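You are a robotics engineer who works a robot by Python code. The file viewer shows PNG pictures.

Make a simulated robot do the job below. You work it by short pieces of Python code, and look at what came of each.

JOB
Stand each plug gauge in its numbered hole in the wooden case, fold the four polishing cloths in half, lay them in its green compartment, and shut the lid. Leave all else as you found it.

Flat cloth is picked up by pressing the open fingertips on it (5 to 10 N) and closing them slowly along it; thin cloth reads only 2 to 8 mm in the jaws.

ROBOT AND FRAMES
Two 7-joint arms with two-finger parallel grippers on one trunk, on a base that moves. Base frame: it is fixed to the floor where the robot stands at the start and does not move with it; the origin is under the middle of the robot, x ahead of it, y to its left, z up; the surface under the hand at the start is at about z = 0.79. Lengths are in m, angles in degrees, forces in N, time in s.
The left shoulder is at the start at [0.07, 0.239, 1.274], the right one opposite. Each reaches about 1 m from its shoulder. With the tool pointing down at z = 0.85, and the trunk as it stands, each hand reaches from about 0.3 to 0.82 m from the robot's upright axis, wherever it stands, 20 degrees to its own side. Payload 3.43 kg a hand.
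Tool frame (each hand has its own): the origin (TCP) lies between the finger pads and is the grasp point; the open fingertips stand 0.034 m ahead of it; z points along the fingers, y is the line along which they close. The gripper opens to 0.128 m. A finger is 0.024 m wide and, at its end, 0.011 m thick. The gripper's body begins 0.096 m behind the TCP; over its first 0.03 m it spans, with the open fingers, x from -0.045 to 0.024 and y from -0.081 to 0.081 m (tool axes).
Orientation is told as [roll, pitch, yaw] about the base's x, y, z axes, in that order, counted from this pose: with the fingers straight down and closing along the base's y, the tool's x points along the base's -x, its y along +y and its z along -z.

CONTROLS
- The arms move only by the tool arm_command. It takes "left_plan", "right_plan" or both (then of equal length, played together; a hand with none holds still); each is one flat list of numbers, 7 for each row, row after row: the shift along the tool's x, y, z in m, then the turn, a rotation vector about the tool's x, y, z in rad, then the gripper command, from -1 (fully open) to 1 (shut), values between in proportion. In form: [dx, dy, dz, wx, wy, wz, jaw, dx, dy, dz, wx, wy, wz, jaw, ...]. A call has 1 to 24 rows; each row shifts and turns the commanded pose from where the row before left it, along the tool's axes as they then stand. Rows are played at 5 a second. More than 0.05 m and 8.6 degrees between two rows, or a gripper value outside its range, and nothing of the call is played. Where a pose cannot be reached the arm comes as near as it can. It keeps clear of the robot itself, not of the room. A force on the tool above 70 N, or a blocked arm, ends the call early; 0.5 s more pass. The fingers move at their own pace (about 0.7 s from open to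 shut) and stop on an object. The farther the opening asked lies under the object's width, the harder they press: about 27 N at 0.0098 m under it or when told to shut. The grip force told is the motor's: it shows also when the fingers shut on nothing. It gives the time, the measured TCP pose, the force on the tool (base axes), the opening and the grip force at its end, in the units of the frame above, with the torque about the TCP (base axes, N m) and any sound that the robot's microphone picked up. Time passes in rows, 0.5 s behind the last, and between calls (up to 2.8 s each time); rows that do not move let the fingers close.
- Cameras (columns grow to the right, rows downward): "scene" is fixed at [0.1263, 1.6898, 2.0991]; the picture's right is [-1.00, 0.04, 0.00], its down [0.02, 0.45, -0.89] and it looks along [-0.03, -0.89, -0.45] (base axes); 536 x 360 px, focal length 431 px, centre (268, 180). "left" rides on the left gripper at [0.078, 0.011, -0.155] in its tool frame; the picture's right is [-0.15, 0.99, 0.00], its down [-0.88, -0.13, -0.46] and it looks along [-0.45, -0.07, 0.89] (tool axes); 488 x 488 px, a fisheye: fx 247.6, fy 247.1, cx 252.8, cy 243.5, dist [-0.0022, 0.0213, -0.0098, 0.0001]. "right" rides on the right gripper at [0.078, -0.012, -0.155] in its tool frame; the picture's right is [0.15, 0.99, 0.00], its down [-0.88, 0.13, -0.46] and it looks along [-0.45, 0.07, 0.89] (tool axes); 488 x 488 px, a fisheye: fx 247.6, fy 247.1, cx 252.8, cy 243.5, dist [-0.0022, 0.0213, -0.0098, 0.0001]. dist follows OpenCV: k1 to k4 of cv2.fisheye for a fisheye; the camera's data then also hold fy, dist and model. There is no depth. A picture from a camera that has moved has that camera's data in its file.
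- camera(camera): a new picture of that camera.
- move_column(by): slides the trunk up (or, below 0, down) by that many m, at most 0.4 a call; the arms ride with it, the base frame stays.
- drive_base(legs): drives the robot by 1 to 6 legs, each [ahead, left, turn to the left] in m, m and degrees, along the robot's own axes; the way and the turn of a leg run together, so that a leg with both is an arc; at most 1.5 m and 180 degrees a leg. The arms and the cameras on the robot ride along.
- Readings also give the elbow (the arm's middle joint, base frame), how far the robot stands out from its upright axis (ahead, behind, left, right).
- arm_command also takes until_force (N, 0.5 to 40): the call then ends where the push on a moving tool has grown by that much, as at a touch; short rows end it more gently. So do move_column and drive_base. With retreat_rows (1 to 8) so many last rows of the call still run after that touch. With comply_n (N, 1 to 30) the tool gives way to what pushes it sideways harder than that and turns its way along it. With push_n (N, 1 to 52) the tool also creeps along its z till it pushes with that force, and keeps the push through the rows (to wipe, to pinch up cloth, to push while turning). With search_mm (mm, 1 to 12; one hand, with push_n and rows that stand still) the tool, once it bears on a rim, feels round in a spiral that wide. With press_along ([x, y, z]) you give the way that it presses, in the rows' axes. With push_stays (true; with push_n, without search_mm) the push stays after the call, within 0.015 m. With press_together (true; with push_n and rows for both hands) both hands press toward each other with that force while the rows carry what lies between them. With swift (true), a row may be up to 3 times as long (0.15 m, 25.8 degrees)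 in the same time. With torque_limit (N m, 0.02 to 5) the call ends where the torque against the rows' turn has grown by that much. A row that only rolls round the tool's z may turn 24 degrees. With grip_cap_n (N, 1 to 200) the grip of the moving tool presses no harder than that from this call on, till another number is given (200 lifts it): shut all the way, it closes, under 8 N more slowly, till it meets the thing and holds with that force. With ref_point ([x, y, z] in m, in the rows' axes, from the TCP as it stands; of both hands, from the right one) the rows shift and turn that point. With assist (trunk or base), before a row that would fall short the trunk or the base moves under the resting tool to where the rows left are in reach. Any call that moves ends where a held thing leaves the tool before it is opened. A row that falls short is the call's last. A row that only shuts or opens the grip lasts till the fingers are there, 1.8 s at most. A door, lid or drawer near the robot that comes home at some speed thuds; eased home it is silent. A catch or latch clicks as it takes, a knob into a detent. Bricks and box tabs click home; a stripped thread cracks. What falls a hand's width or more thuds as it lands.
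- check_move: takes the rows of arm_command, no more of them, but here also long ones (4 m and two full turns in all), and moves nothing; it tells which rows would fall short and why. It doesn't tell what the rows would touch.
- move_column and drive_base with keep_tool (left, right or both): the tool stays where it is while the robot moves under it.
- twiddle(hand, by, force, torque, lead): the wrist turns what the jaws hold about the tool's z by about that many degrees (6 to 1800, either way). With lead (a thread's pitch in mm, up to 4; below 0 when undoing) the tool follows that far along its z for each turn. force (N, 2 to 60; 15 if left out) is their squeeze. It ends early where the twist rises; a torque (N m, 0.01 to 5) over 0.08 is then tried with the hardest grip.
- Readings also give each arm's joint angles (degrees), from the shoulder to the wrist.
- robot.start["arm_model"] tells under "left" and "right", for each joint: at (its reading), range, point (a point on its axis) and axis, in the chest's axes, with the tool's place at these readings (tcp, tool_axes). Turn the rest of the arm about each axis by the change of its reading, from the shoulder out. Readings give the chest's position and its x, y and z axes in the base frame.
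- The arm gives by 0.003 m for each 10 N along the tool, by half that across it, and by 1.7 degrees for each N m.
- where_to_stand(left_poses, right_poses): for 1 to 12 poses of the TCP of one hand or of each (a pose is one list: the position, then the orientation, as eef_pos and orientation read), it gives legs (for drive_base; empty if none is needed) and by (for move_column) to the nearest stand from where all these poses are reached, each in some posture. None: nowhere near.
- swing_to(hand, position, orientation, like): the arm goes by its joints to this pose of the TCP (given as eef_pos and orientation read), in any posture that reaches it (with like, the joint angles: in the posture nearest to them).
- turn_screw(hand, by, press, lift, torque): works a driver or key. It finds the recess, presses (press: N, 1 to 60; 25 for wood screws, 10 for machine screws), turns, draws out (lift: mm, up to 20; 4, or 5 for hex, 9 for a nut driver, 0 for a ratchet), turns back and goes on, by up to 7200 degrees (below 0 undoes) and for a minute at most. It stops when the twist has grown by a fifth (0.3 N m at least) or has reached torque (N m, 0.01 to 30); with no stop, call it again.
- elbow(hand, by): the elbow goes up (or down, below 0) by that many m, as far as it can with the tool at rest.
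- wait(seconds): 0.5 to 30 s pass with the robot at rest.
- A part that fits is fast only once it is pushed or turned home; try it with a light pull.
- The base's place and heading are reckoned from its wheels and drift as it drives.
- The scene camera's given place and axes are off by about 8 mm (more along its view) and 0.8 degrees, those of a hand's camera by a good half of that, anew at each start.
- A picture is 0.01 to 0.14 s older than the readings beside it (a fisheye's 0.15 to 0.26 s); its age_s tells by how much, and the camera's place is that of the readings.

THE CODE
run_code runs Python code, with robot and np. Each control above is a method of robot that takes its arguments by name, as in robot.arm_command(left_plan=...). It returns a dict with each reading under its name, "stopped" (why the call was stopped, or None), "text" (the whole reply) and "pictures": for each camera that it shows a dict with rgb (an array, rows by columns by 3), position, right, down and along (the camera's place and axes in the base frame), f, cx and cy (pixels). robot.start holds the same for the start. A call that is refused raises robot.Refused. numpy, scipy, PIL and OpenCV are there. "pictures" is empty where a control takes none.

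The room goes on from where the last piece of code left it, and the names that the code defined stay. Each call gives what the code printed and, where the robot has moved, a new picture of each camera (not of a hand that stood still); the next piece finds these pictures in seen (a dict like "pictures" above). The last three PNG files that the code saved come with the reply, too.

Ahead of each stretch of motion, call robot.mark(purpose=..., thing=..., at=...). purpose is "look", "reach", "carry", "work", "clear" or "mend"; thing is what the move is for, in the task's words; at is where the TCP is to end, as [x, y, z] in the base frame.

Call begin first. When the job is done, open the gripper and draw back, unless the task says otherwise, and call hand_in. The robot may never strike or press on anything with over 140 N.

Request:
begin()

```text
The code runs in /workdir/runs/start0.
clock: 0.0
left_eef_pos: [0.455, 0.543, 1.1589]
left_orientation: [-0.1, 0.0, 0.0]
left_wrist_force: [0.0, 0.0, 0.0]
left_torque: [0.0, 0.0, 0.0]
left_grip_width: 0.1281
left_finger_force: 0.1
left_joint angles: [-8.6, 112.9, 7.7, 109.5, 110.8, -81.0, 21.2]
left_elbow: [0.127, 0.632, 1.438]
right_eef_pos: [0.4372, 0.0665, 1.1015]
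right_orientation: [-0.2, 0.2, 0.1]
right_wrist_force: [0.0, 0.0, 0.0]
right_torque: [0.0, 0.0, 0.0]
right_grip_width: 0.1281
right_finger_force: 0.0
right_joint angles: [91.1, 7.5, -80.6, 113.9, -85.0, 98.3, -73.2]
right_elbow: [0.499, -0.264, 1.288]
trunk travel left (down, up): [-0.754, 0.186]
robot x, y, heading: [-0.0001, 0.0016, 0.1]
stands out: [0.57, 0.3, 0.72, 0.33]
chest position: [0.0042, 0.0027, 1.2739]
chest axes: [[1.0, 0.0, -0.0033], [0.0, 1.0, -0.0021], [0.0033, 0.0021, 1.0]]
at 0 s; pictures: scene, right, left
```

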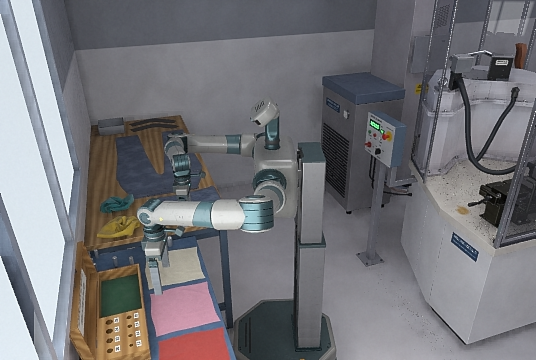

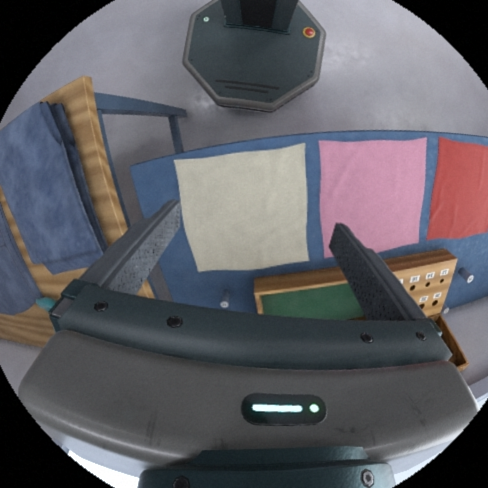

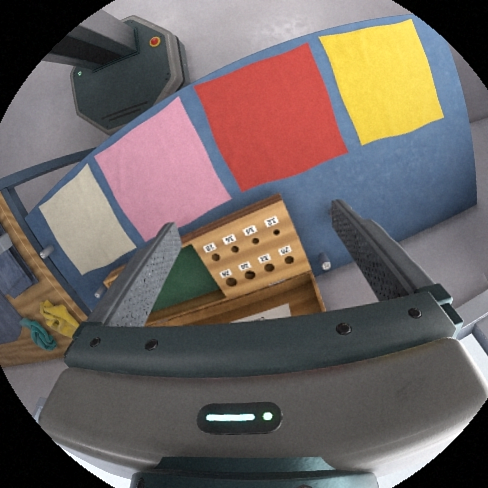

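```python
from PIL import Image
import cv2, os
print(robot.start.keys())
for k,v in robot.start['pictures'].items():
    print(k,{a:(b if a!='rgb' else b.shape) for a,b in v.items()})
print(robot.start['arm_model'])
def up(p,name,s=3,box=None):
    im=Image.fromarray(p['rgb'] if isinstance(p,dict) else p)
    if box: im=im.crop(box)
    im=im.resize((int(im.width*s),int(im.height*s)),Image.LANCZOS); im.save(name)
P0=robot.start['pictures']
up(P0['scene'],'a.png',5,(50,170,260,360))
up(P0['left'],'b.png',2.5)
up(P0['right'],'c.png',2.5)
print(os.listdir('.'))
```

```text
dict_keys(['stopped', 'text', 'clock', 'left_eef_pos', 'left_orientation', 'left_wrist_force', 'left_torque', 'left_grip_width', 'left_finger_force', 'left_joint angles', 'left_elbow', 'right_eef_pos', 'right_orientation', 'right_wrist_force', 'right_torque', 'right_grip_width', 'right_finger_force', 'right_joint angles', 'right_elbow', 'trunk travel left (down, up)', 'robot x, y, heading', 'stands out', 'chest position', 'chest axes', 'pictures', 'arm_model'])
scene {'position': array([0.1263, 1.6898, 2.0991]), 'right': array([-0.9993,  0.0379,  0.    ]), 'down': array([ 0.0171,  0.4521, -0.8918]), 'along': array([-0.0338, -0.8911, -0.4525]), 'f': 431.4, 'cx': 268.0, 'cy': 180.0, 'age_s': 0.031, 'rgb': (360, 536, 3)}
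right {'position': array([0.3602, 0.0558, 1.257 ]), 'right': array([-1.483e-01,  9.890e-01, -8.000e-04]), 'down': array([0.8821, 0.1326, 0.4519]), 'along': array([ 0.447 ,  0.0663, -0.892 ]), 'f': 247.6, 'cx': 252.8, 'cy': 243.5, 'fy': 247.1, 'dist': array([-0.0022,  0.0213, -0.0098,  0.0001]), 'model': 'fisheye', 'age_s': 0.219, 'rgb': (488, 488, 3)}
left {'position': array([0.3773, 0.5539, 1.3141]), 'right': array([1.456e-01, 9.893e-01, 6.000e-04]), 'down': array([ 0.8809, -0.1299,  0.4551]), 'along': array([ 0.4504, -0.0657, -0.8904]), 'f': 247.6, 'cx': 252.8, 'cy': 243.5, 'fy': 247.1, 'dist': array([-0.0022,  0.0213, -0.0098,  0.0001]), 'model': 'fisheye', 'age_s': 0.231, 'rgb': (488, 488, 3)}
{'left': {'at': [-8.61, 112.91, 7.65, 109.5, 110.84, -80.99, 21.16], 'range': [[-66.0, 170.0], [-23.0, 147.0], [-147.0, 147.0], [2.0, 144.0], [-164.0, 164.0], [-115.0, 115.0], [-172.0, 172.0]], 'point': [[0.0658, 0.1606, 0.0009], [0.0658, 0.2367, 0.0011], [0.0731, 0.355, 0.0508], [0.1227, 0.6293, 0.1661], [0.2347, 0.6187, 0.1614], [0.4457, 0.5372, 0.1267], [0.4461, 0.5374, 0.0717]], 'axis': [[0.0, -1.0, -0.0021], [0.9892, 0.0003, -0.1463], [-0.057, -0.9203, -0.3871], [-0.0019, 0.3878, -0.9217], [-0.9221, 0.356, 0.1517], [-0.361, -0.9326, -0.0056], [-0.0068, -0.0034, 1.0]], 'slides': [False, False, False, False, False, False, False], 'tcp': [0.4473, 0.538, -0.1093], 'tool_axes': [[-1.0, 0.0, -0.0068], [0.0, 1.0, 0.0034], [0.0068, 0.0034, -1.0]]}, 'right': {'at': [91.14, 7.51, -80.56, 113.9, -85.04, 98.35, -73.22], 'range': [[-66.0, 170.0], [-23.0, 147.0], [-147.0, 147.0], [2.0, 144.0], [-164.0, 164.0], [-115.0, 115.0], [-172.0, 172.0]], 'point': [[0.0658, -0.166, 0.0002], [0.0658, -0.2422, 0.0001], [0.1931, -0.259, 0.003], [0.4944, -0.2663, 0.0153], [0.4948, -0.1553, 0.0339], [0.429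, 0.0614, 0.0671], [0.4292, 0.0615, 0.0121]], 'axis': [[0.0, -1.0, -0.0021], [0.0232, 0.0021, -0.9997], [0.9911, -0.1308, 0.0227], [-0.0443, -0.1647, 0.9853], [-0.2872, 0.9468, 0.1454], [-0.9571, -0.2897, -0.0037], [0.0035, 0.0012, -1.0]], 'slides': [False, False, False, False, False, False, False], 'tcp': [0.4299, 0.0617, -0.1689], 'tool_axes': [[-1.0, -0.001, -0.0035], [-0.001, 1.0, 0.0012], [0.0035, 0.0012, -1.0]]}}
['now.json', '.link', '.new', 'a.png', '.mark', 'c.png', '.shown', 'printed.txt', 'pics', 'b.png']
at 0 s; pictures: a.png, b.png, c.png
```

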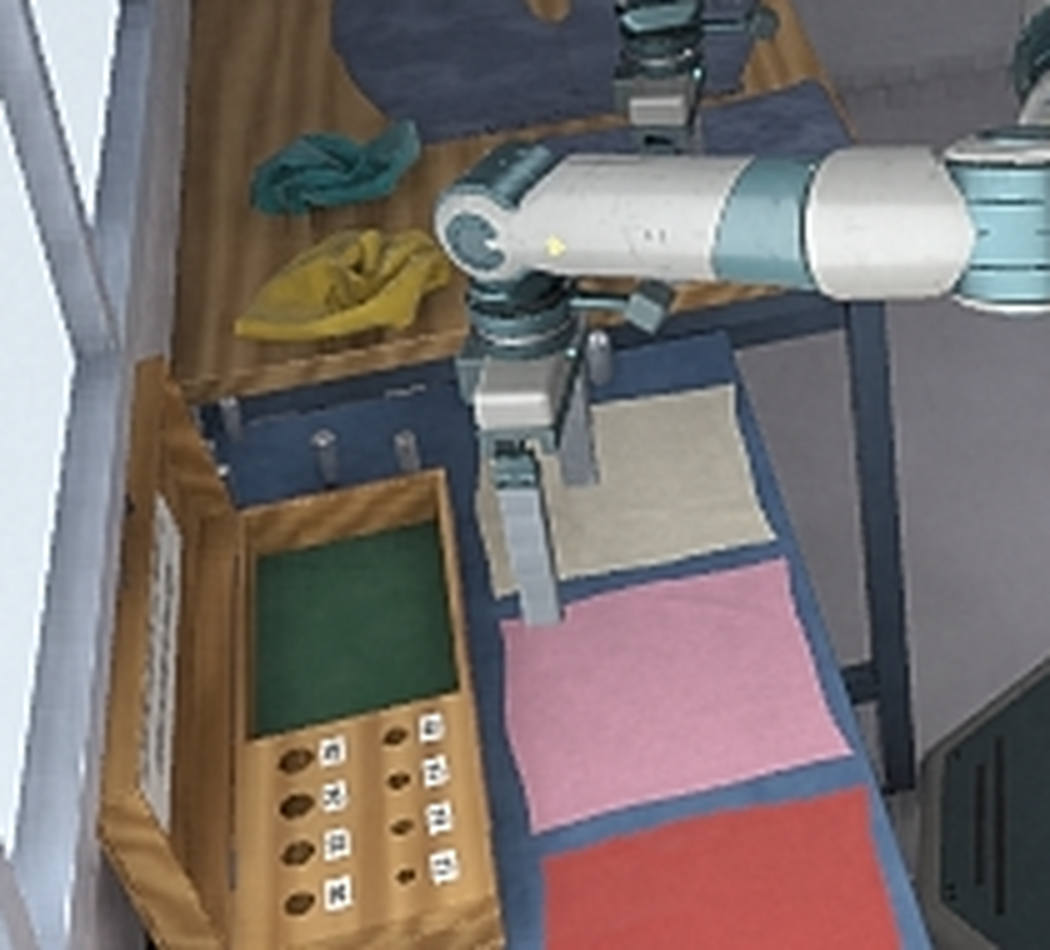

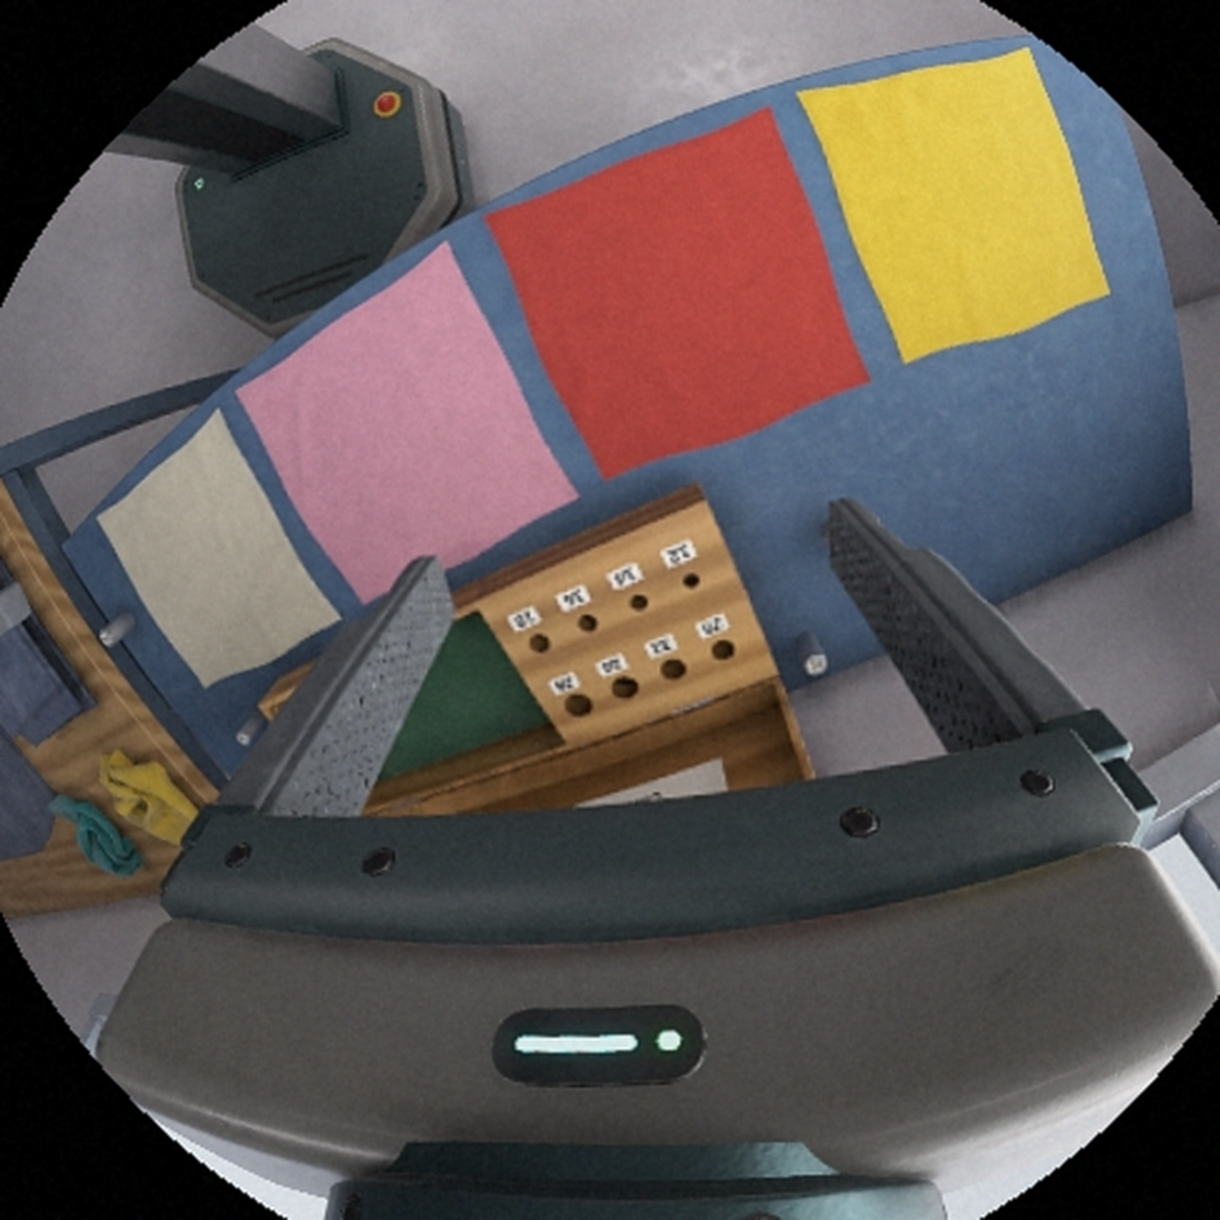

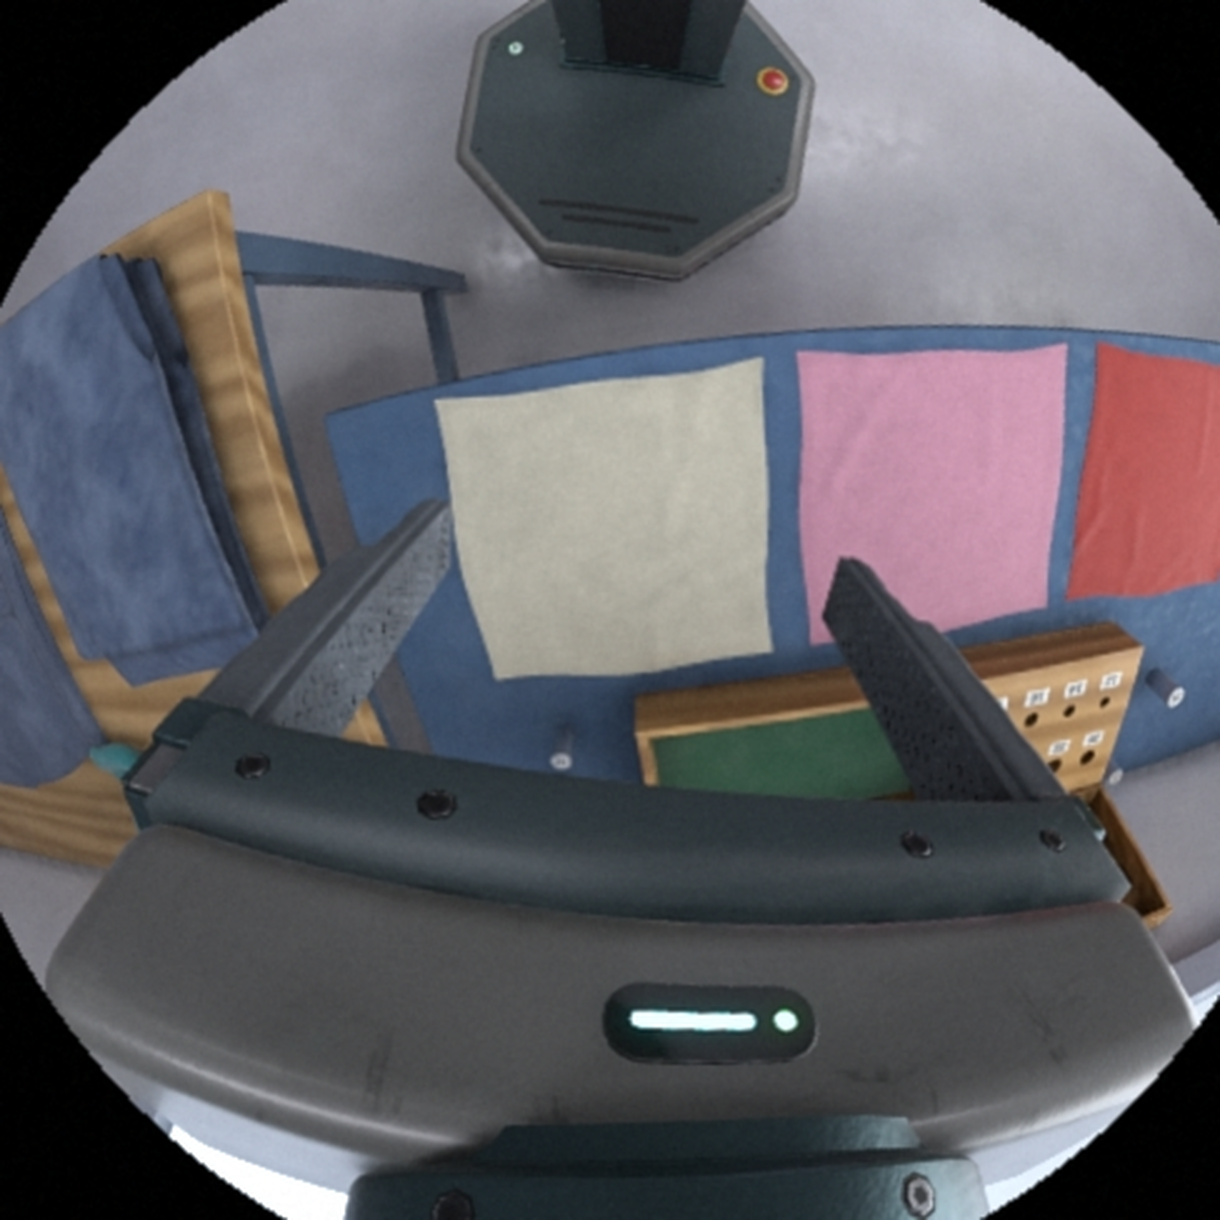

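```python
from scipy.spatial.transform import Rotation as Rot
from PIL import ImageDraw
def camR(p): return np.array([p['right'],p['down'],p['along']])
def proj(p,X):
    X=np.asarray(X,float); sh=X.shape[:-1]
    c=(X.reshape(-1,3)-p['position'])@camR(p).T
    if p.get('model')=='fisheye':
        r=np.hypot(c[:,0],c[:,1]); th=np.arctan2(r,c[:,2]); k=p['dist']
        td=th*(1+k[0]*th**2+k[1]*th**4+k[2]*th**6+k[3]*th**8)
        u=p['cx']+p['f']*td*c[:,0]/np.maximum(r,1e-12); v=p['cy']+p['fy']*td*c[:,1]/np.maximum(r,1e-12)
        bad=th>1.35; u[bad]=-99; v[bad]=-99
    else:
        u=p['cx']+p['f']*c[:,0]/c[:,2]; v=p['cy']+p['f']*c[:,1]/c[:,2]
    return np.stack([u,v],-1).reshape(sh+(2,))
def ray(p,uv):
    u,v=uv
    if p.get('model')=='fisheye':
        a=(u-p['cx'])/p['f']; b=(v-p['cy'])/p['fy']; td=np.hypot(a,b); th=td; k=p['dist']
        for _ in range(20): th=td/(1+k[0]*th**2+k[1]*th**4+k[2]*th**6+k[3]*th**8)
        d=np.array([np.sin(th)*a/max(td,1e-12),np.sin(th)*b/max(td,1e-12),np.cos(th)])
    else:
        d=np.array([(u-p['cx'])/p['f'],(v-p['cy'])/p['f'],1]); d/=np.linalg.norm(d)
    d=camR(p).T@d
    return d/np.linalg.norm(d)
def onz(p,uv,z):
    d=ray(p,uv); return p['position']+d*(z-p['position'][2])/d[2]
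def tri(obs):
    A=np.zeros((3,3)); b=np.zeros(3)
    for p,uv in obs:
        d=ray(p,uv); M=np.eye(3)-np.outer(d,d); A+=M; b+=M@p['position']
    X=np.linalg.solve(A,b)
    return X,[round(float(np.linalg.norm(np.cross(ray(p,uv),X-p['position']))),4) for p,uv in obs]
def ortho(p,z,xr,yr,res=0.001,name=None,grid=0.05,marks=()):
    # robot's view: up = +x, left = +y
    xs=np.arange(xr[1],xr[0],-res); ys=np.arange(yr[1],yr[0],-res)
    Xg,Yg=np.meshgrid(xs,ys,indexing='ij')
    uv=proj(p,np.stack([Xg,Yg,np.full_like(Xg,z)],-1)).astype(np.float32)
    im=cv2.remap(p['rgb'],uv[...,0],uv[...,1],cv2.INTER_CUBIC)
    if name:
        I=Image.fromarray(im); d=ImageDraw.Draw(I,'RGBA')
        if grid:
            for x in np.arange(np.ceil(xr[0]/grid)*grid,xr[1],grid):
                r=(xr[1]-x)/res; d.line([(0,r),(I.width,r)],fill=(255,255,255,70)); d.text((2,r),'%.2f'%x,fill=(255,255,0,255))
            for y in np.arange(np.ceil(yr[0]/grid)*grid,yr[1],grid):
                c=(yr[1]-y)/res; d.line([(c,0),(c,I.height)],fill=(255,255,255,70)); d.text((c+2,2),'%.2f'%y,fill=(255,255,0,255))
        for m in marks:
            r=(xr[1]-m[0])/res; c=(yr[1]-m[1])/res
            d.line([(c-6,r),(c+6,r)],fill=(0,255,0,255)); d.line([(c,r-6),(c,r+6)],fill=(0,255,0,255))
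        I.save(name)
    return im
ortho(P0['left'],0.79,(0.25,1.0),(-0.3,1.15),0.001,'a.png')
ortho(P0['right'],0.79,(0.25,1.0),(-0.3,1.15),0.001,'b.png')
ortho(P0['scene'],0.79,(0.25,1.0),(-0.3,1.15),0.001,'c.png')
```

```text
at 0 s; pictures: a.png, b.png, c.png
```

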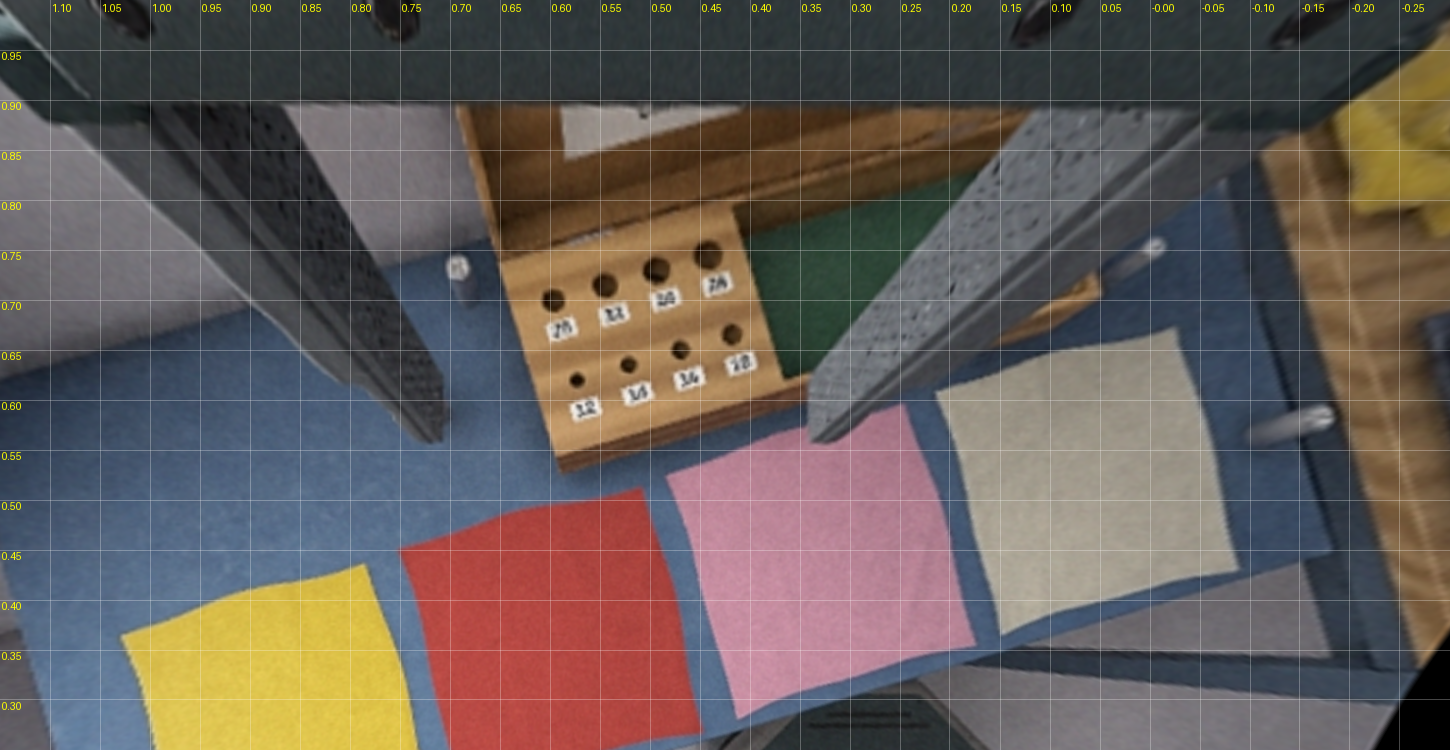

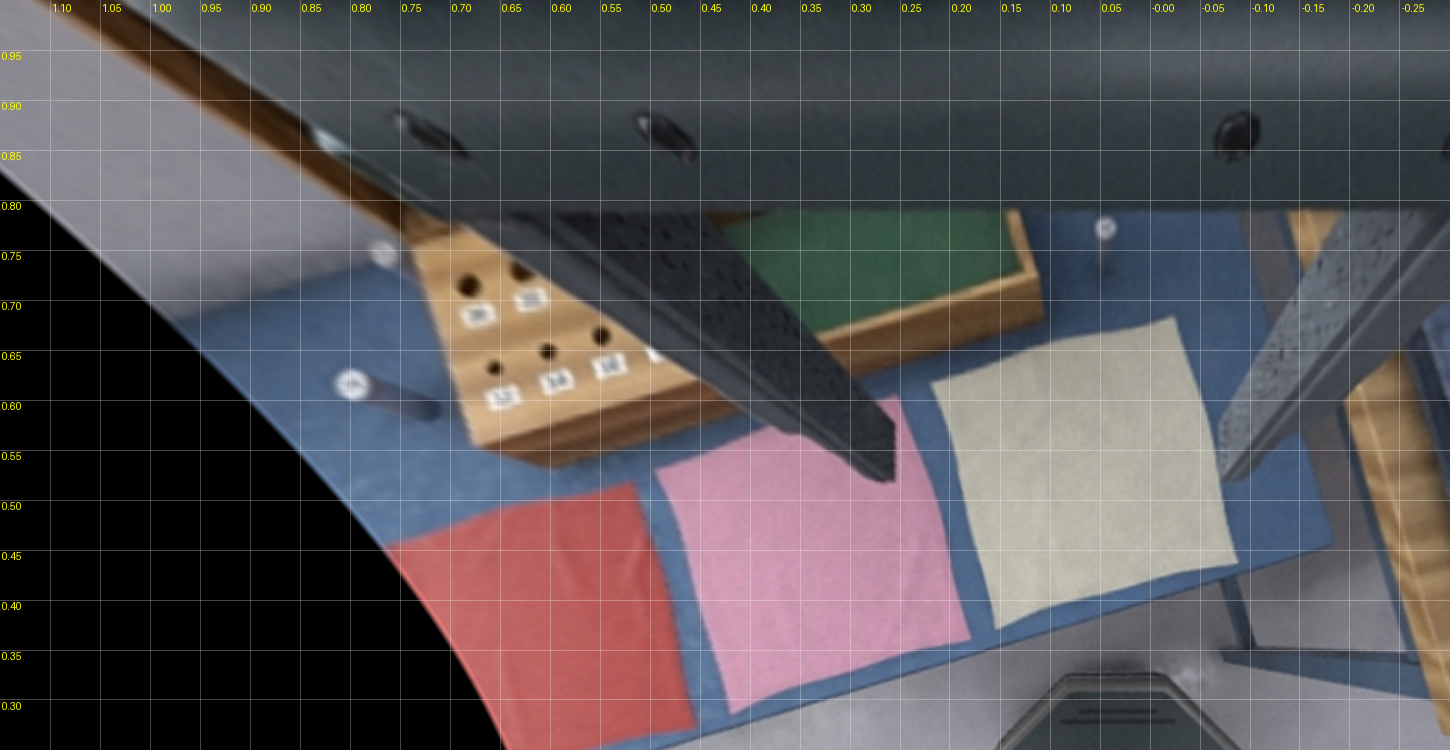

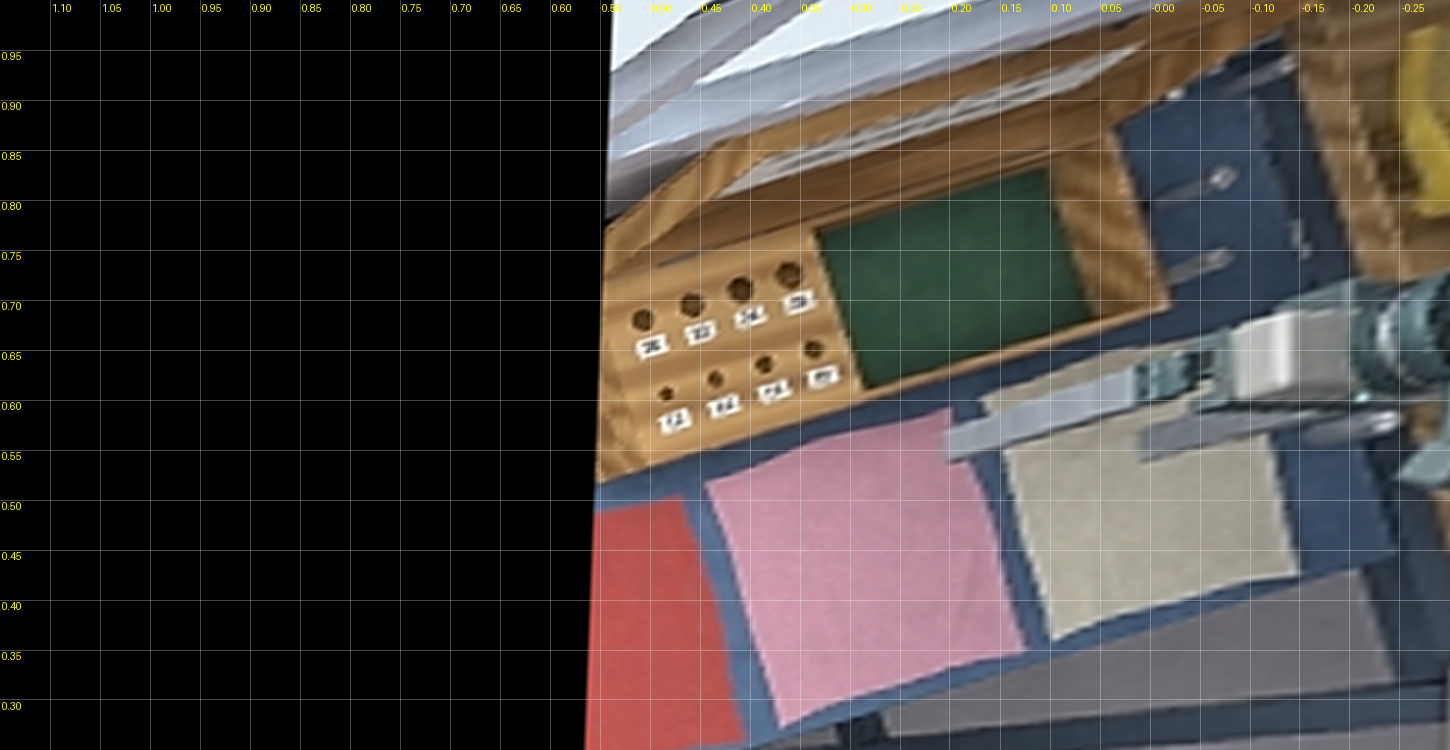

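```python
up(P0['scene'],'a.png',12,(70,225,180,300))
up(P0['left'],'b.png',8,(190,180,350,310))
up(P0['right'],'c.png',10,(380,240,488,380))
```

```text
at 0 s; pictures: a.png, b.png, c.png
```

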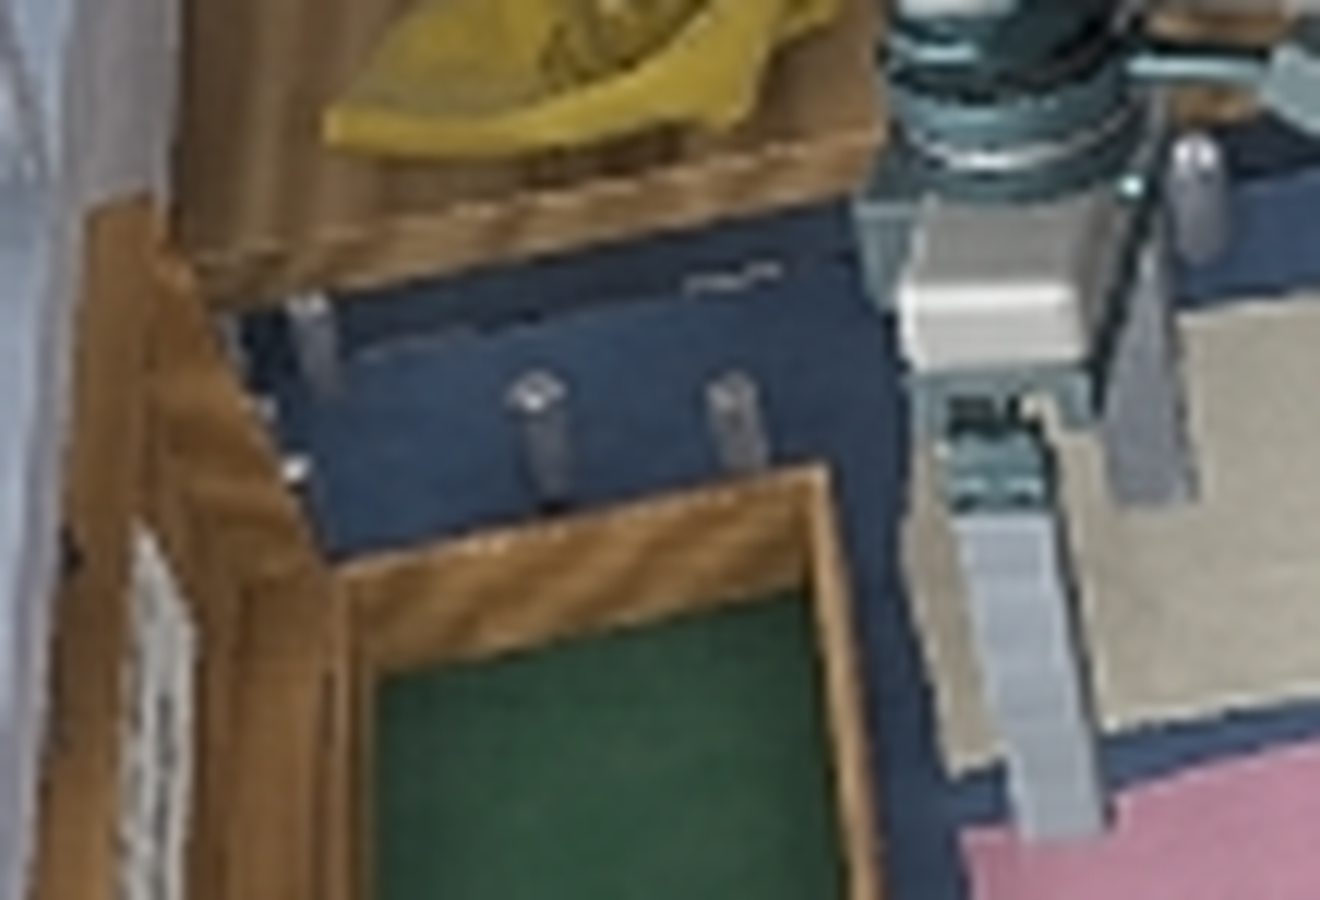

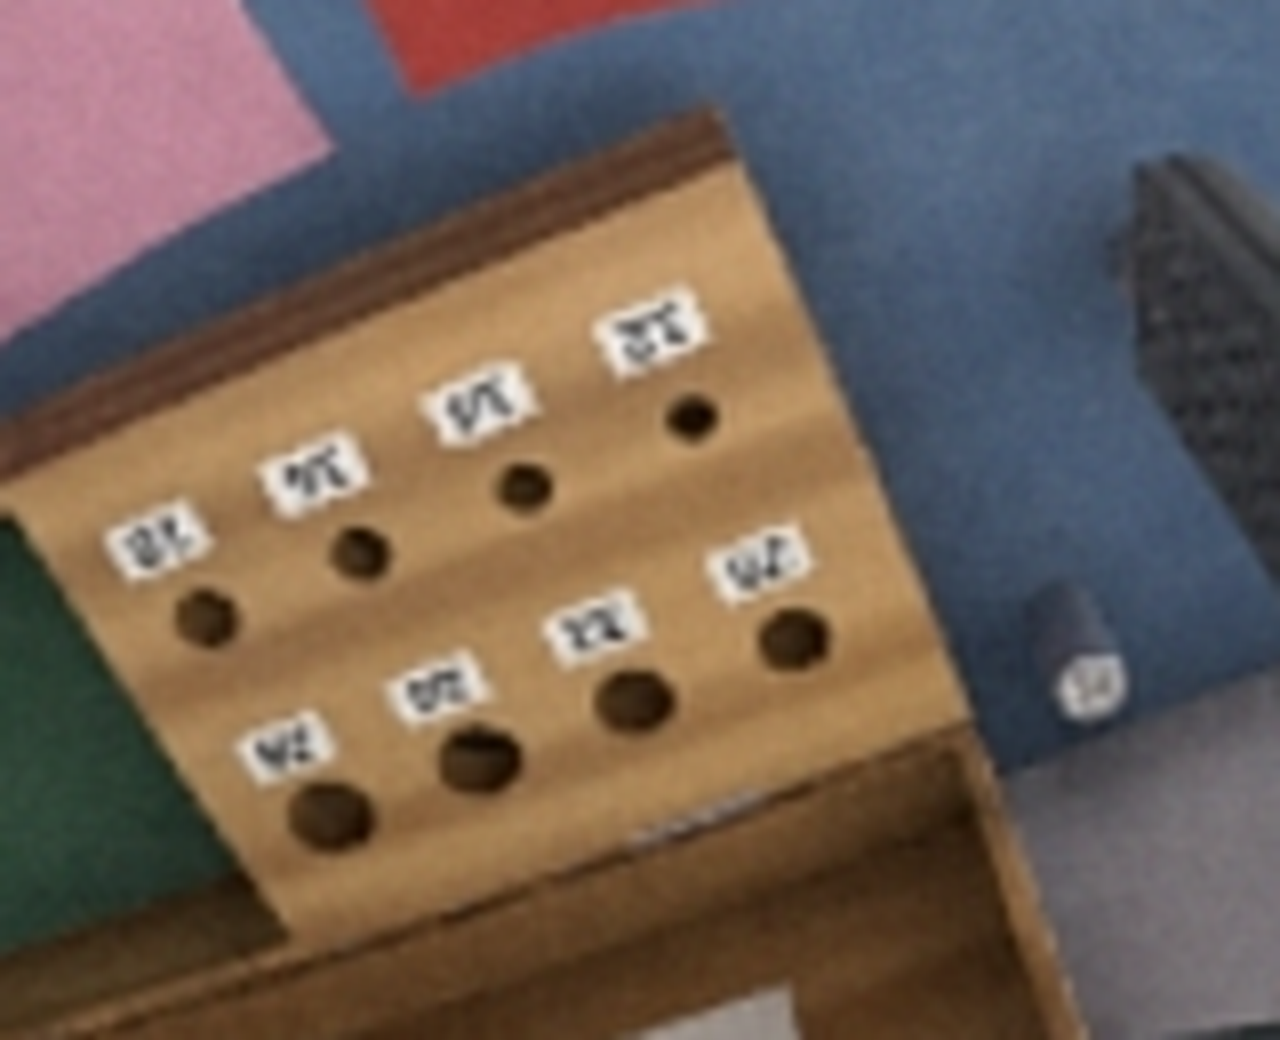

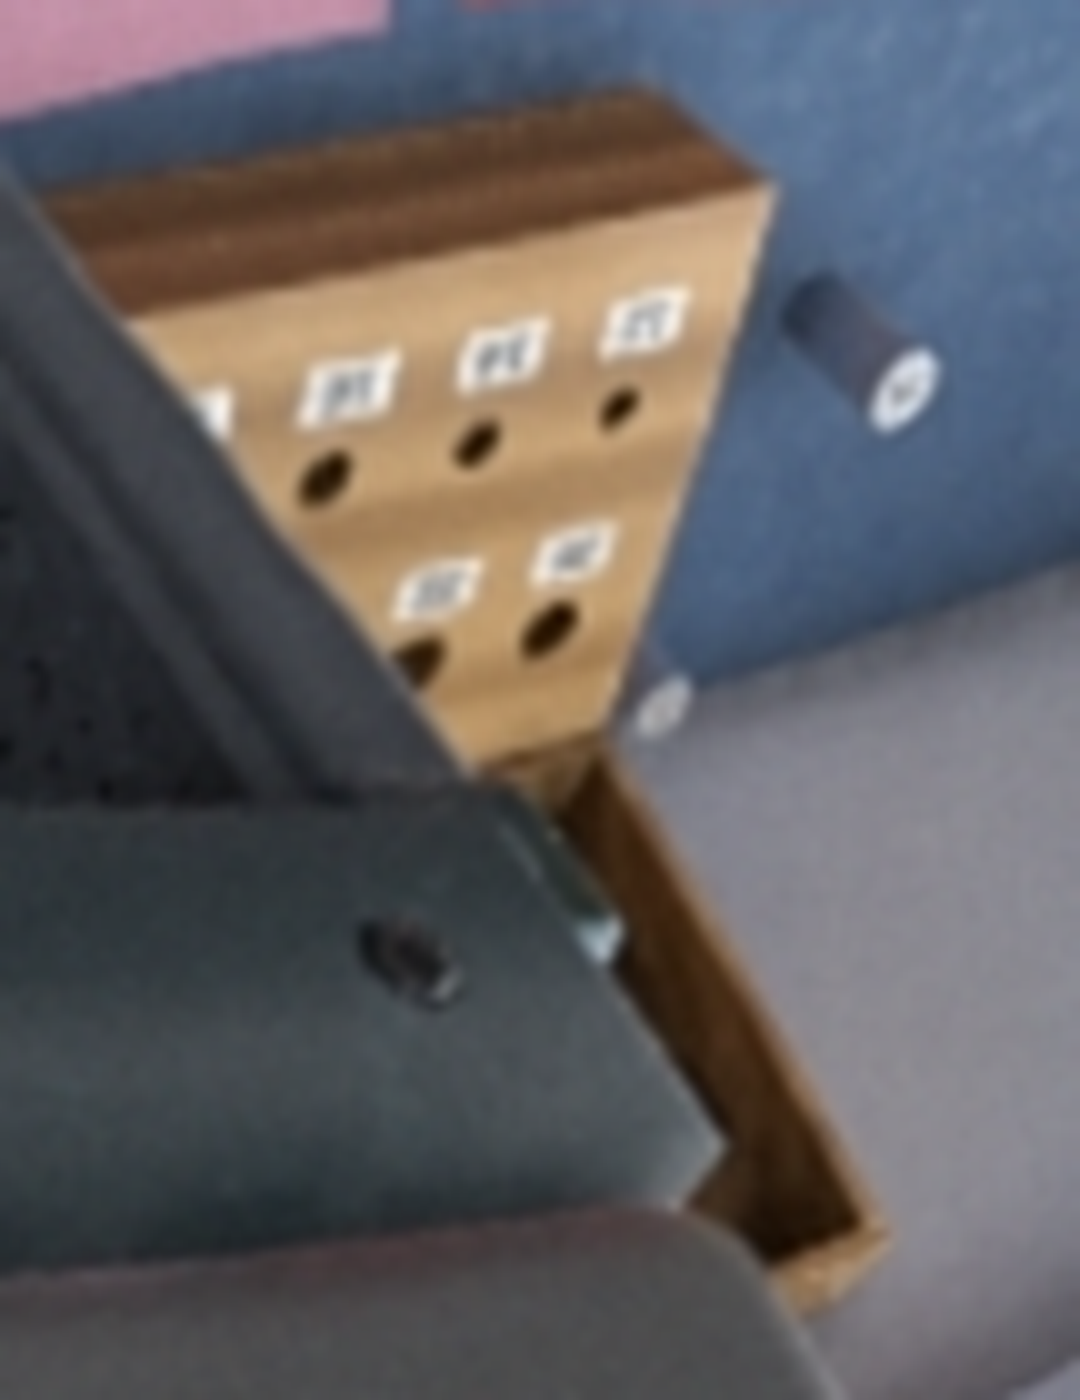

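```python
L0,R0,S0=P0['left'],P0['right'],P0['scene']
hl={12:(276.6,232.1),14:(255.6,240.9),16:(235.1,249.1),18:(215.9,257.25),20:(289.25,259.9),22:(269.4,267.75),24:(250.1,275),26:(231.5,282.25)}
hr={12:(441.9,280.8),14:(427.7,284.3),16:(412.6,287.8),20:(435,303)}
for k in hr: print(k,tri([(L0,hl[k]),(R0,hr[k])]))
print('G2 top',tri([(L0,(190+1091/8,180+687/8)),(R0,(380+66.3,240+70.5))]))
print('case FL top',tri([(L0,(190+738/8,180+160/8)),(R0,(380+77.6,240+18.5))]))
print('case FL bot',tri([(L0,(190+712/8,180+100/8)),(R0,(380+64.5,240+8.5))]))
print('case BL top',tri([(L0,(190+972/8,180+722/8)),(R0,(380+60.5,240+73.5))]))
s=2.5
for n,a,b in [('beige NR',(99,517),(436,400)),('beige NL',(220,408),(763,358)),('beige FR',(206,688),(497,680)),('beige FL',(341,621),(773,652)),('pink NR',(236,392),(798,351)),('pink NL',(447,241),(1067,345)),('pink FL',(579,496),(1047,606)),('red NR',(486,214),(1098,344)),('red FR',(605,480),(1067,600)),('table NR',(63,546),(326,414)),('G3top',(244,737),(561,761)),('estop',(386,103),(772,80)),('led',(199,183),(516,47))]:
    print(n,tri([(L0,np.array(a)/s),(R0,np.array(b)/s)]))
up(S0,'a.png',8,(60,240,240,360))
up(S0,'b.png',5,(150,150,350,360))
```

```text
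12 (array([0.59201351, 0.57170843, 0.85685016]), [0.002, 0.002])
14 (array([0.60623602, 0.5264568 , 0.85590788]), [0.0021, 0.0021])
16 (array([0.61941947, 0.48086906, 0.85583894]), [0.0023, 0.0023])
20 (array([0.66148672, 0.59223265, 0.85820152]), [0.0023, 0.0023])
G2 top (array([0.69616832, 0.67794783, 0.84906309]), [0.0017, 0.0017])
case FL top (array([0.52519939, 0.59008066, 0.85652393]), [0.0016, 0.0016])
case FL bot (array([0.52618126, 0.58930804, 0.80036679]), [0.0024, 0.0024])
case BL top (array([0.69548036, 0.64015795, 0.86113697]), [0.003, 0.003])
beige NR (array([ 0.43587611, -0.08601273,  0.78700491]), [0.0028, 0.0028])
beige NL (array([0.36982746, 0.15510168, 0.79422738]), [0.0023, 0.0023])
beige FR (array([ 0.67671039, -0.01950096,  0.79494614]), [0.0043, 0.0043])
beige FL (array([0.61132761, 0.21861037, 0.79814583]), [0.0023, 0.0023])
pink NR (array([0.35965424, 0.18002858, 0.79515007]), [0.0016, 0.0016])
pink NL (array([0.28662436, 0.41611798, 0.79727565]), [0.0023, 0.0023])
pink FL (array([0.5237154 , 0.48662477, 0.80152419]), [0.0019, 0.0019])
red NR (array([0.27266987, 0.45177934, 0.79670537]), [0.0033, 0.0033])
red FR (array([0.51358422, 0.51099622, 0.80038377]), [0.0021, 0.0021])
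table NR (array([ 0.45400991, -0.18241626,  0.78641156]), [0.0024, 0.0024])
G3top (array([0.72317344, 0.04759327, 0.83887305]), [0.005, 0.005])
estop (array([-0.08829016,  0.20793934,  0.26379219]), [0.0076, 0.0076])
led (array([-0.08775714, -0.19319074,  0.26092051]), [0.0071, 0.0071])
at 0 s; pictures: a.png, b.png
```

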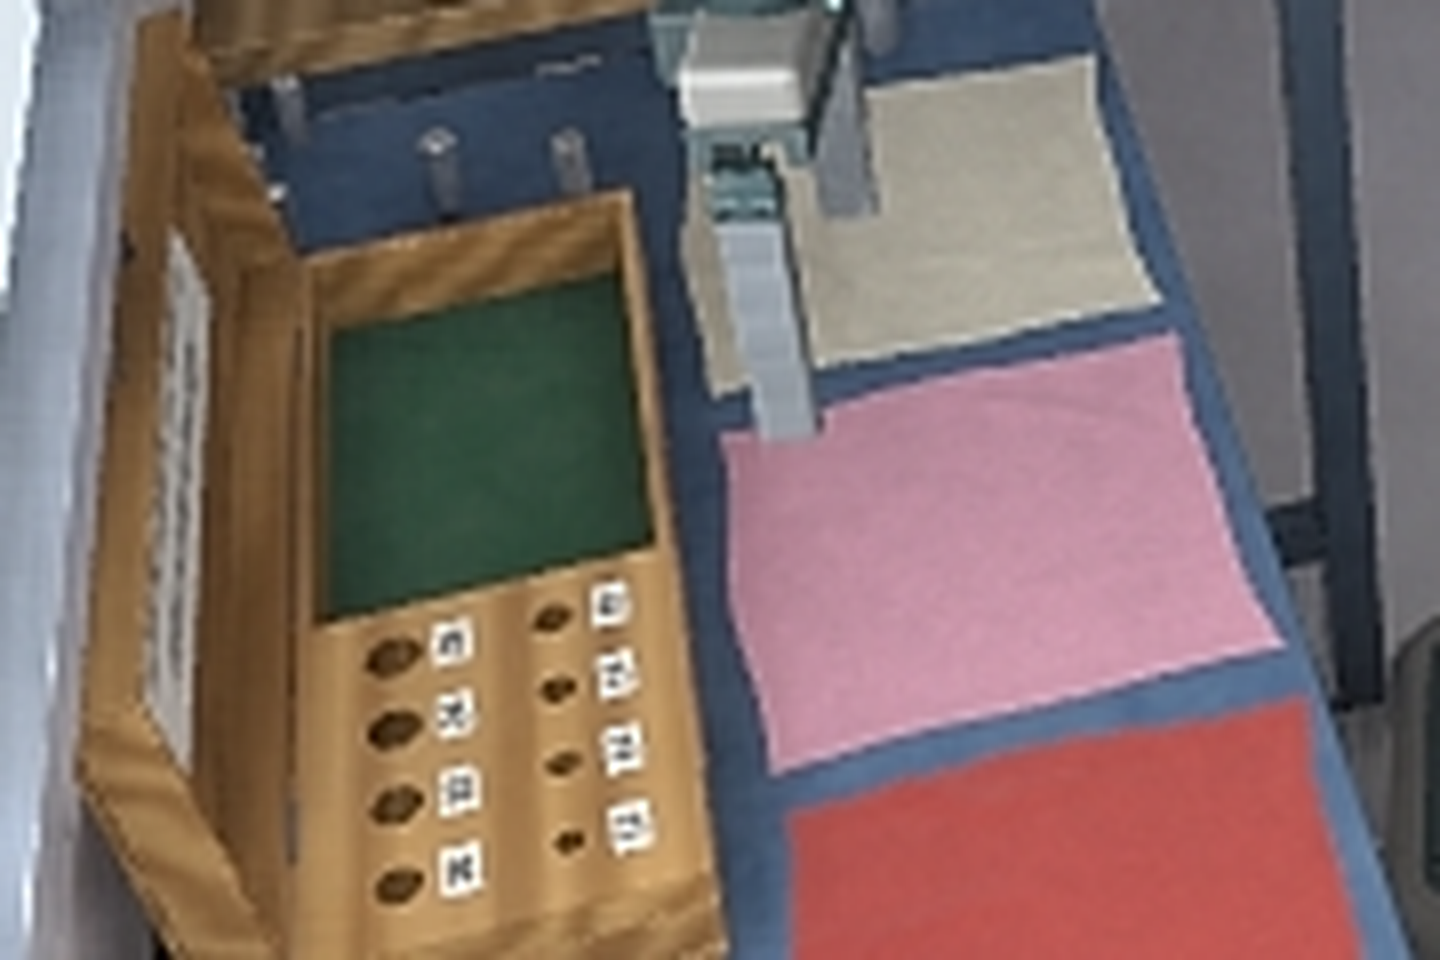

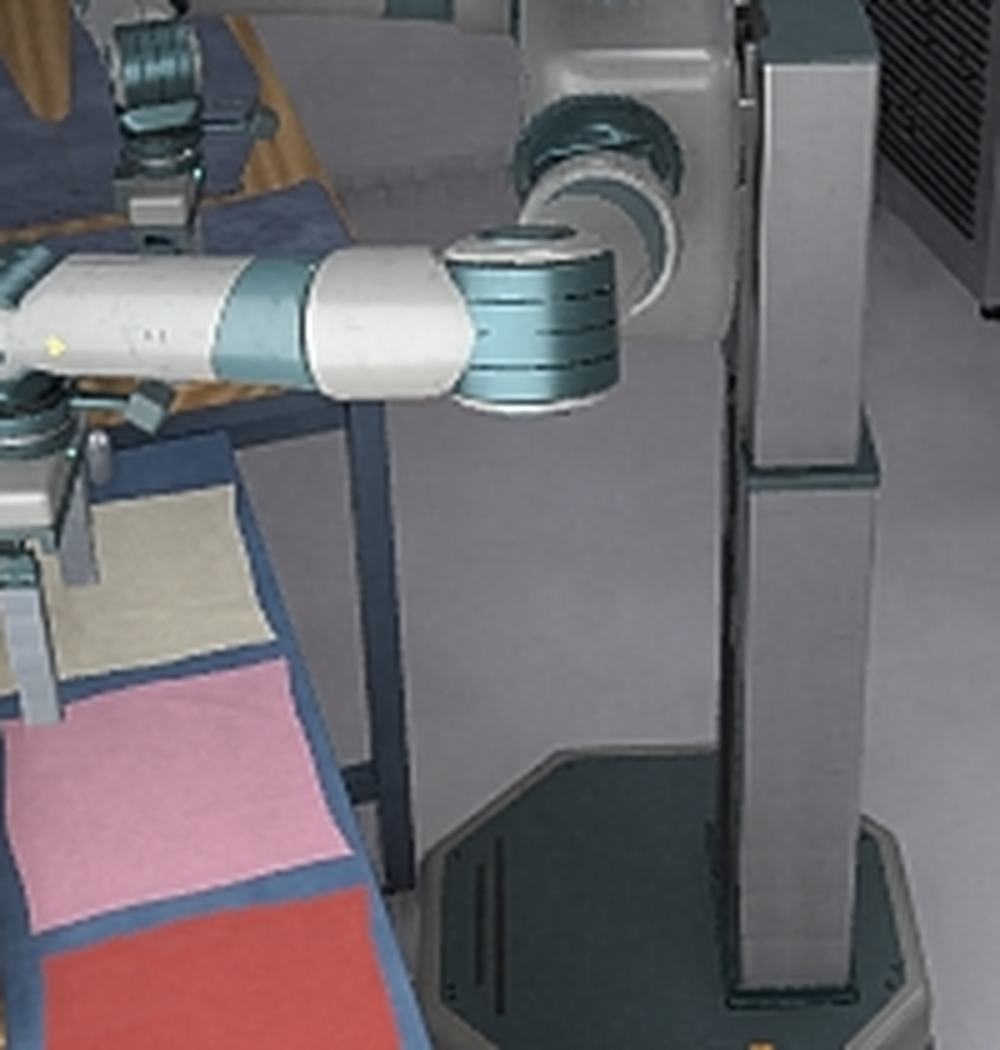

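```python
from scipy.optimize import least_squares
def corr(p,c,st=None):
    # c: rotvec(3) in camera axes, shift(3) in camera axes; st: (dx,dy,dyaw,px,py)
    R=camR(p); q=dict(p)
    R2=Rot.from_rotvec(c[:3]).as_matrix()@R
    pos=np.asarray(p['position'])+R.T@c[3:6]
    if st is not None:
        Z=Rot.from_euler('z',st[2]).as_matrix(); o=np.array([st[3],st[4],0])
        pos=Z@(pos-o)+o+np.array([st[0],st[1],0]); R2=R2@Z.T
    q['position']=pos; q['right'],q['down'],q['along']=R2
    return q
OBS=[] # (viewname, point, uv)
VIEWS={'L0':('left',L0),'R0':('right',R0),'S0':('scene',S0)}
for k in hl: OBS.append(('L0','h%d'%k,hl[k]))
for k in hr: OBS.append(('R0','h%d'%k,hr[k]))
for n,a,b in [('bNR',(99,517),(436,400)),('bNL',(220,408),(763,358)),('bFR',(206,688),(497,680)),('bFL',(341,621),(773,652)),('pNR',(236,392),(798,351)),('pNL',(447,241),(1067,345)),('pFL',(579,496),(1047,606)),('rNR',(486,214),(1098,344)),('rFR',(605,480),(1067,600)),('tNR',(63,546),(326,414)),('G3',(244,737),(561,761)),('estop',(386,103),(772,80)),('led',(199,183),(516,47))]:
    OBS+= [('L0',n,np.array(a)/2.5),('R0',n,np.array(b)/2.5)]
OBS+=[('L0','G2',(190+1091/8,180+687/8)),('R0','G2',(446.3,310.5)),('L0','cFL',(190+738/8,180+160/8)),('R0','cFL',(457.6,258.5)),('L0','G4',(110/2.5,635/2.5)),('S0','G4',(70+1195/12,225+155/12))]
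for n,a in dict(h12=(569,841),h14=(563,763),h16=(558,688),h18=(552,618),h20=(399,886),h22=(397,804),h24=(395,729),h26=(393,656),bNR=(1093,57),bNL=(1162,301),bFL=(717,396),pNR=(1177,332),pNL=(1285,645),pFL=(774,777),rNR=(1308,695),rFR=(788,817),G3=(567,140),cFR=(632,191)).items():
    OBS.append(('S0',n,(60+a[0]/8,240+a[1]/8)))
OBS.append(('R0','cFR',(638/2.5,729/2.5)))
def BA(OBS,VIEWS,zt=(0.79,0.005)):
    cams=['left','right','scene']; names=sorted({o[1] for o in OBS})
    X0=[tri([(VIEWS[v][1],uv) for v,n,uv in OBS if n==nm])[0] for nm in names]
    x0=np.r_[np.zeros(18),0.79,np.ravel(X0)]
    def f(x):
        C={c:x[6*i:6*i+6] for i,c in enumerate(cams)}; X=dict(zip(names,x[19:].reshape(-1,3)))
        V={k:corr(p,C[c]) for k,(c,p) in VIEWS.items()}
        r=[(proj(V[v],X[n])-np.array(uv))/0.5 for v,n,uv in OBS]
        for c in cams:
            s=1 if c=='scene' else .55
            r+=[C[c][:3]/(0.010*s),C[c][3:]/(0.006*s)]
        r.append([(x[18]-zt[0])/zt[1]])
        for n in names:
            if n[0] in 'bprt' and n[1] in 'NF': r.append([(X[n][2]-x[18]-(0.002 if n[0]!='t' else 0))/0.001])
            if n[0]=='h' or n[0]=='c': r.append([(X[n][2]-X['h12'][2])/0.0005])
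        return np.concatenate(r)
    s=least_squares(f,x0,loss='soft_l1'); x=s.x
    return {c:x[6*i:6*i+6] for i,c in enumerate(cams)},dict(zip(names,x[19:].reshape(-1,3))),x[18],s
C,X,zt,s=BA(OBS,VIEWS)
np.set_printoptions(precision=4,suppress=True,linewidth=150)
print(C,zt,np.std(s.fun))
for k in X: print(k,X[k])
d=X['cFL']-X['cFR']; print(np.degrees(np.arctan2(-d[0],d[1])),np.linalg.norm(d))
```

```text
{'left': array([ 0.0046,  0.0085,  0.0047,  0.0023, -0.0027, -0.0001]), 'right': array([-0.0133,  0.0021,  0.0001, -0.0032,  0.0009, -0.0001]), 'scene': array([ 0.0142,  0.0041, -0.0095, -0.002 ,  0.0018,  0.0007])} 0.7925399246235455 0.4634370227187775
G2 [0.6974 0.6775 0.841 ]
G3 [0.7219 0.0421 0.8384]
G4 [ 0.5581 -0.0784  0.8566]
bFL [0.6095 0.2135 0.7947]
bFR [ 0.6749 -0.0251  0.7946]
bNL [0.3674 0.1501 0.7945]
bNR [ 0.4326 -0.0887  0.7941]
cFL [0.5244 0.5885 0.8504]
cFR [0.6676 0.1024 0.8502]
estop [-0.0919  0.2007  0.2701]
h12 [0.5919 0.57   0.8503]
h14 [0.6059 0.5241 0.8503]
h16 [0.6193 0.4781 0.8503]
h18 [0.6334 0.4327 0.8503]
h20 [0.6624 0.5911 0.8504]
h22 [0.6764 0.5452 0.8504]
h24 [0.6899 0.4998 0.8503]
h26 [0.7043 0.4539 0.8504]
led [-0.09   -0.1979  0.2733]
pFL [0.5231 0.4841 0.7947]
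pNL [0.2836 0.4128 0.7946]
pNR [0.357  0.1752 0.7946]
rFR [0.5124 0.5085 0.7945]
rNR [0.2696 0.4483 0.7947]
tNR [ 0.4506 -0.1848  0.7925]
16.412764136412303 0.5067897844085801
at 0 s; pictures: none, as the robot has not moved
```

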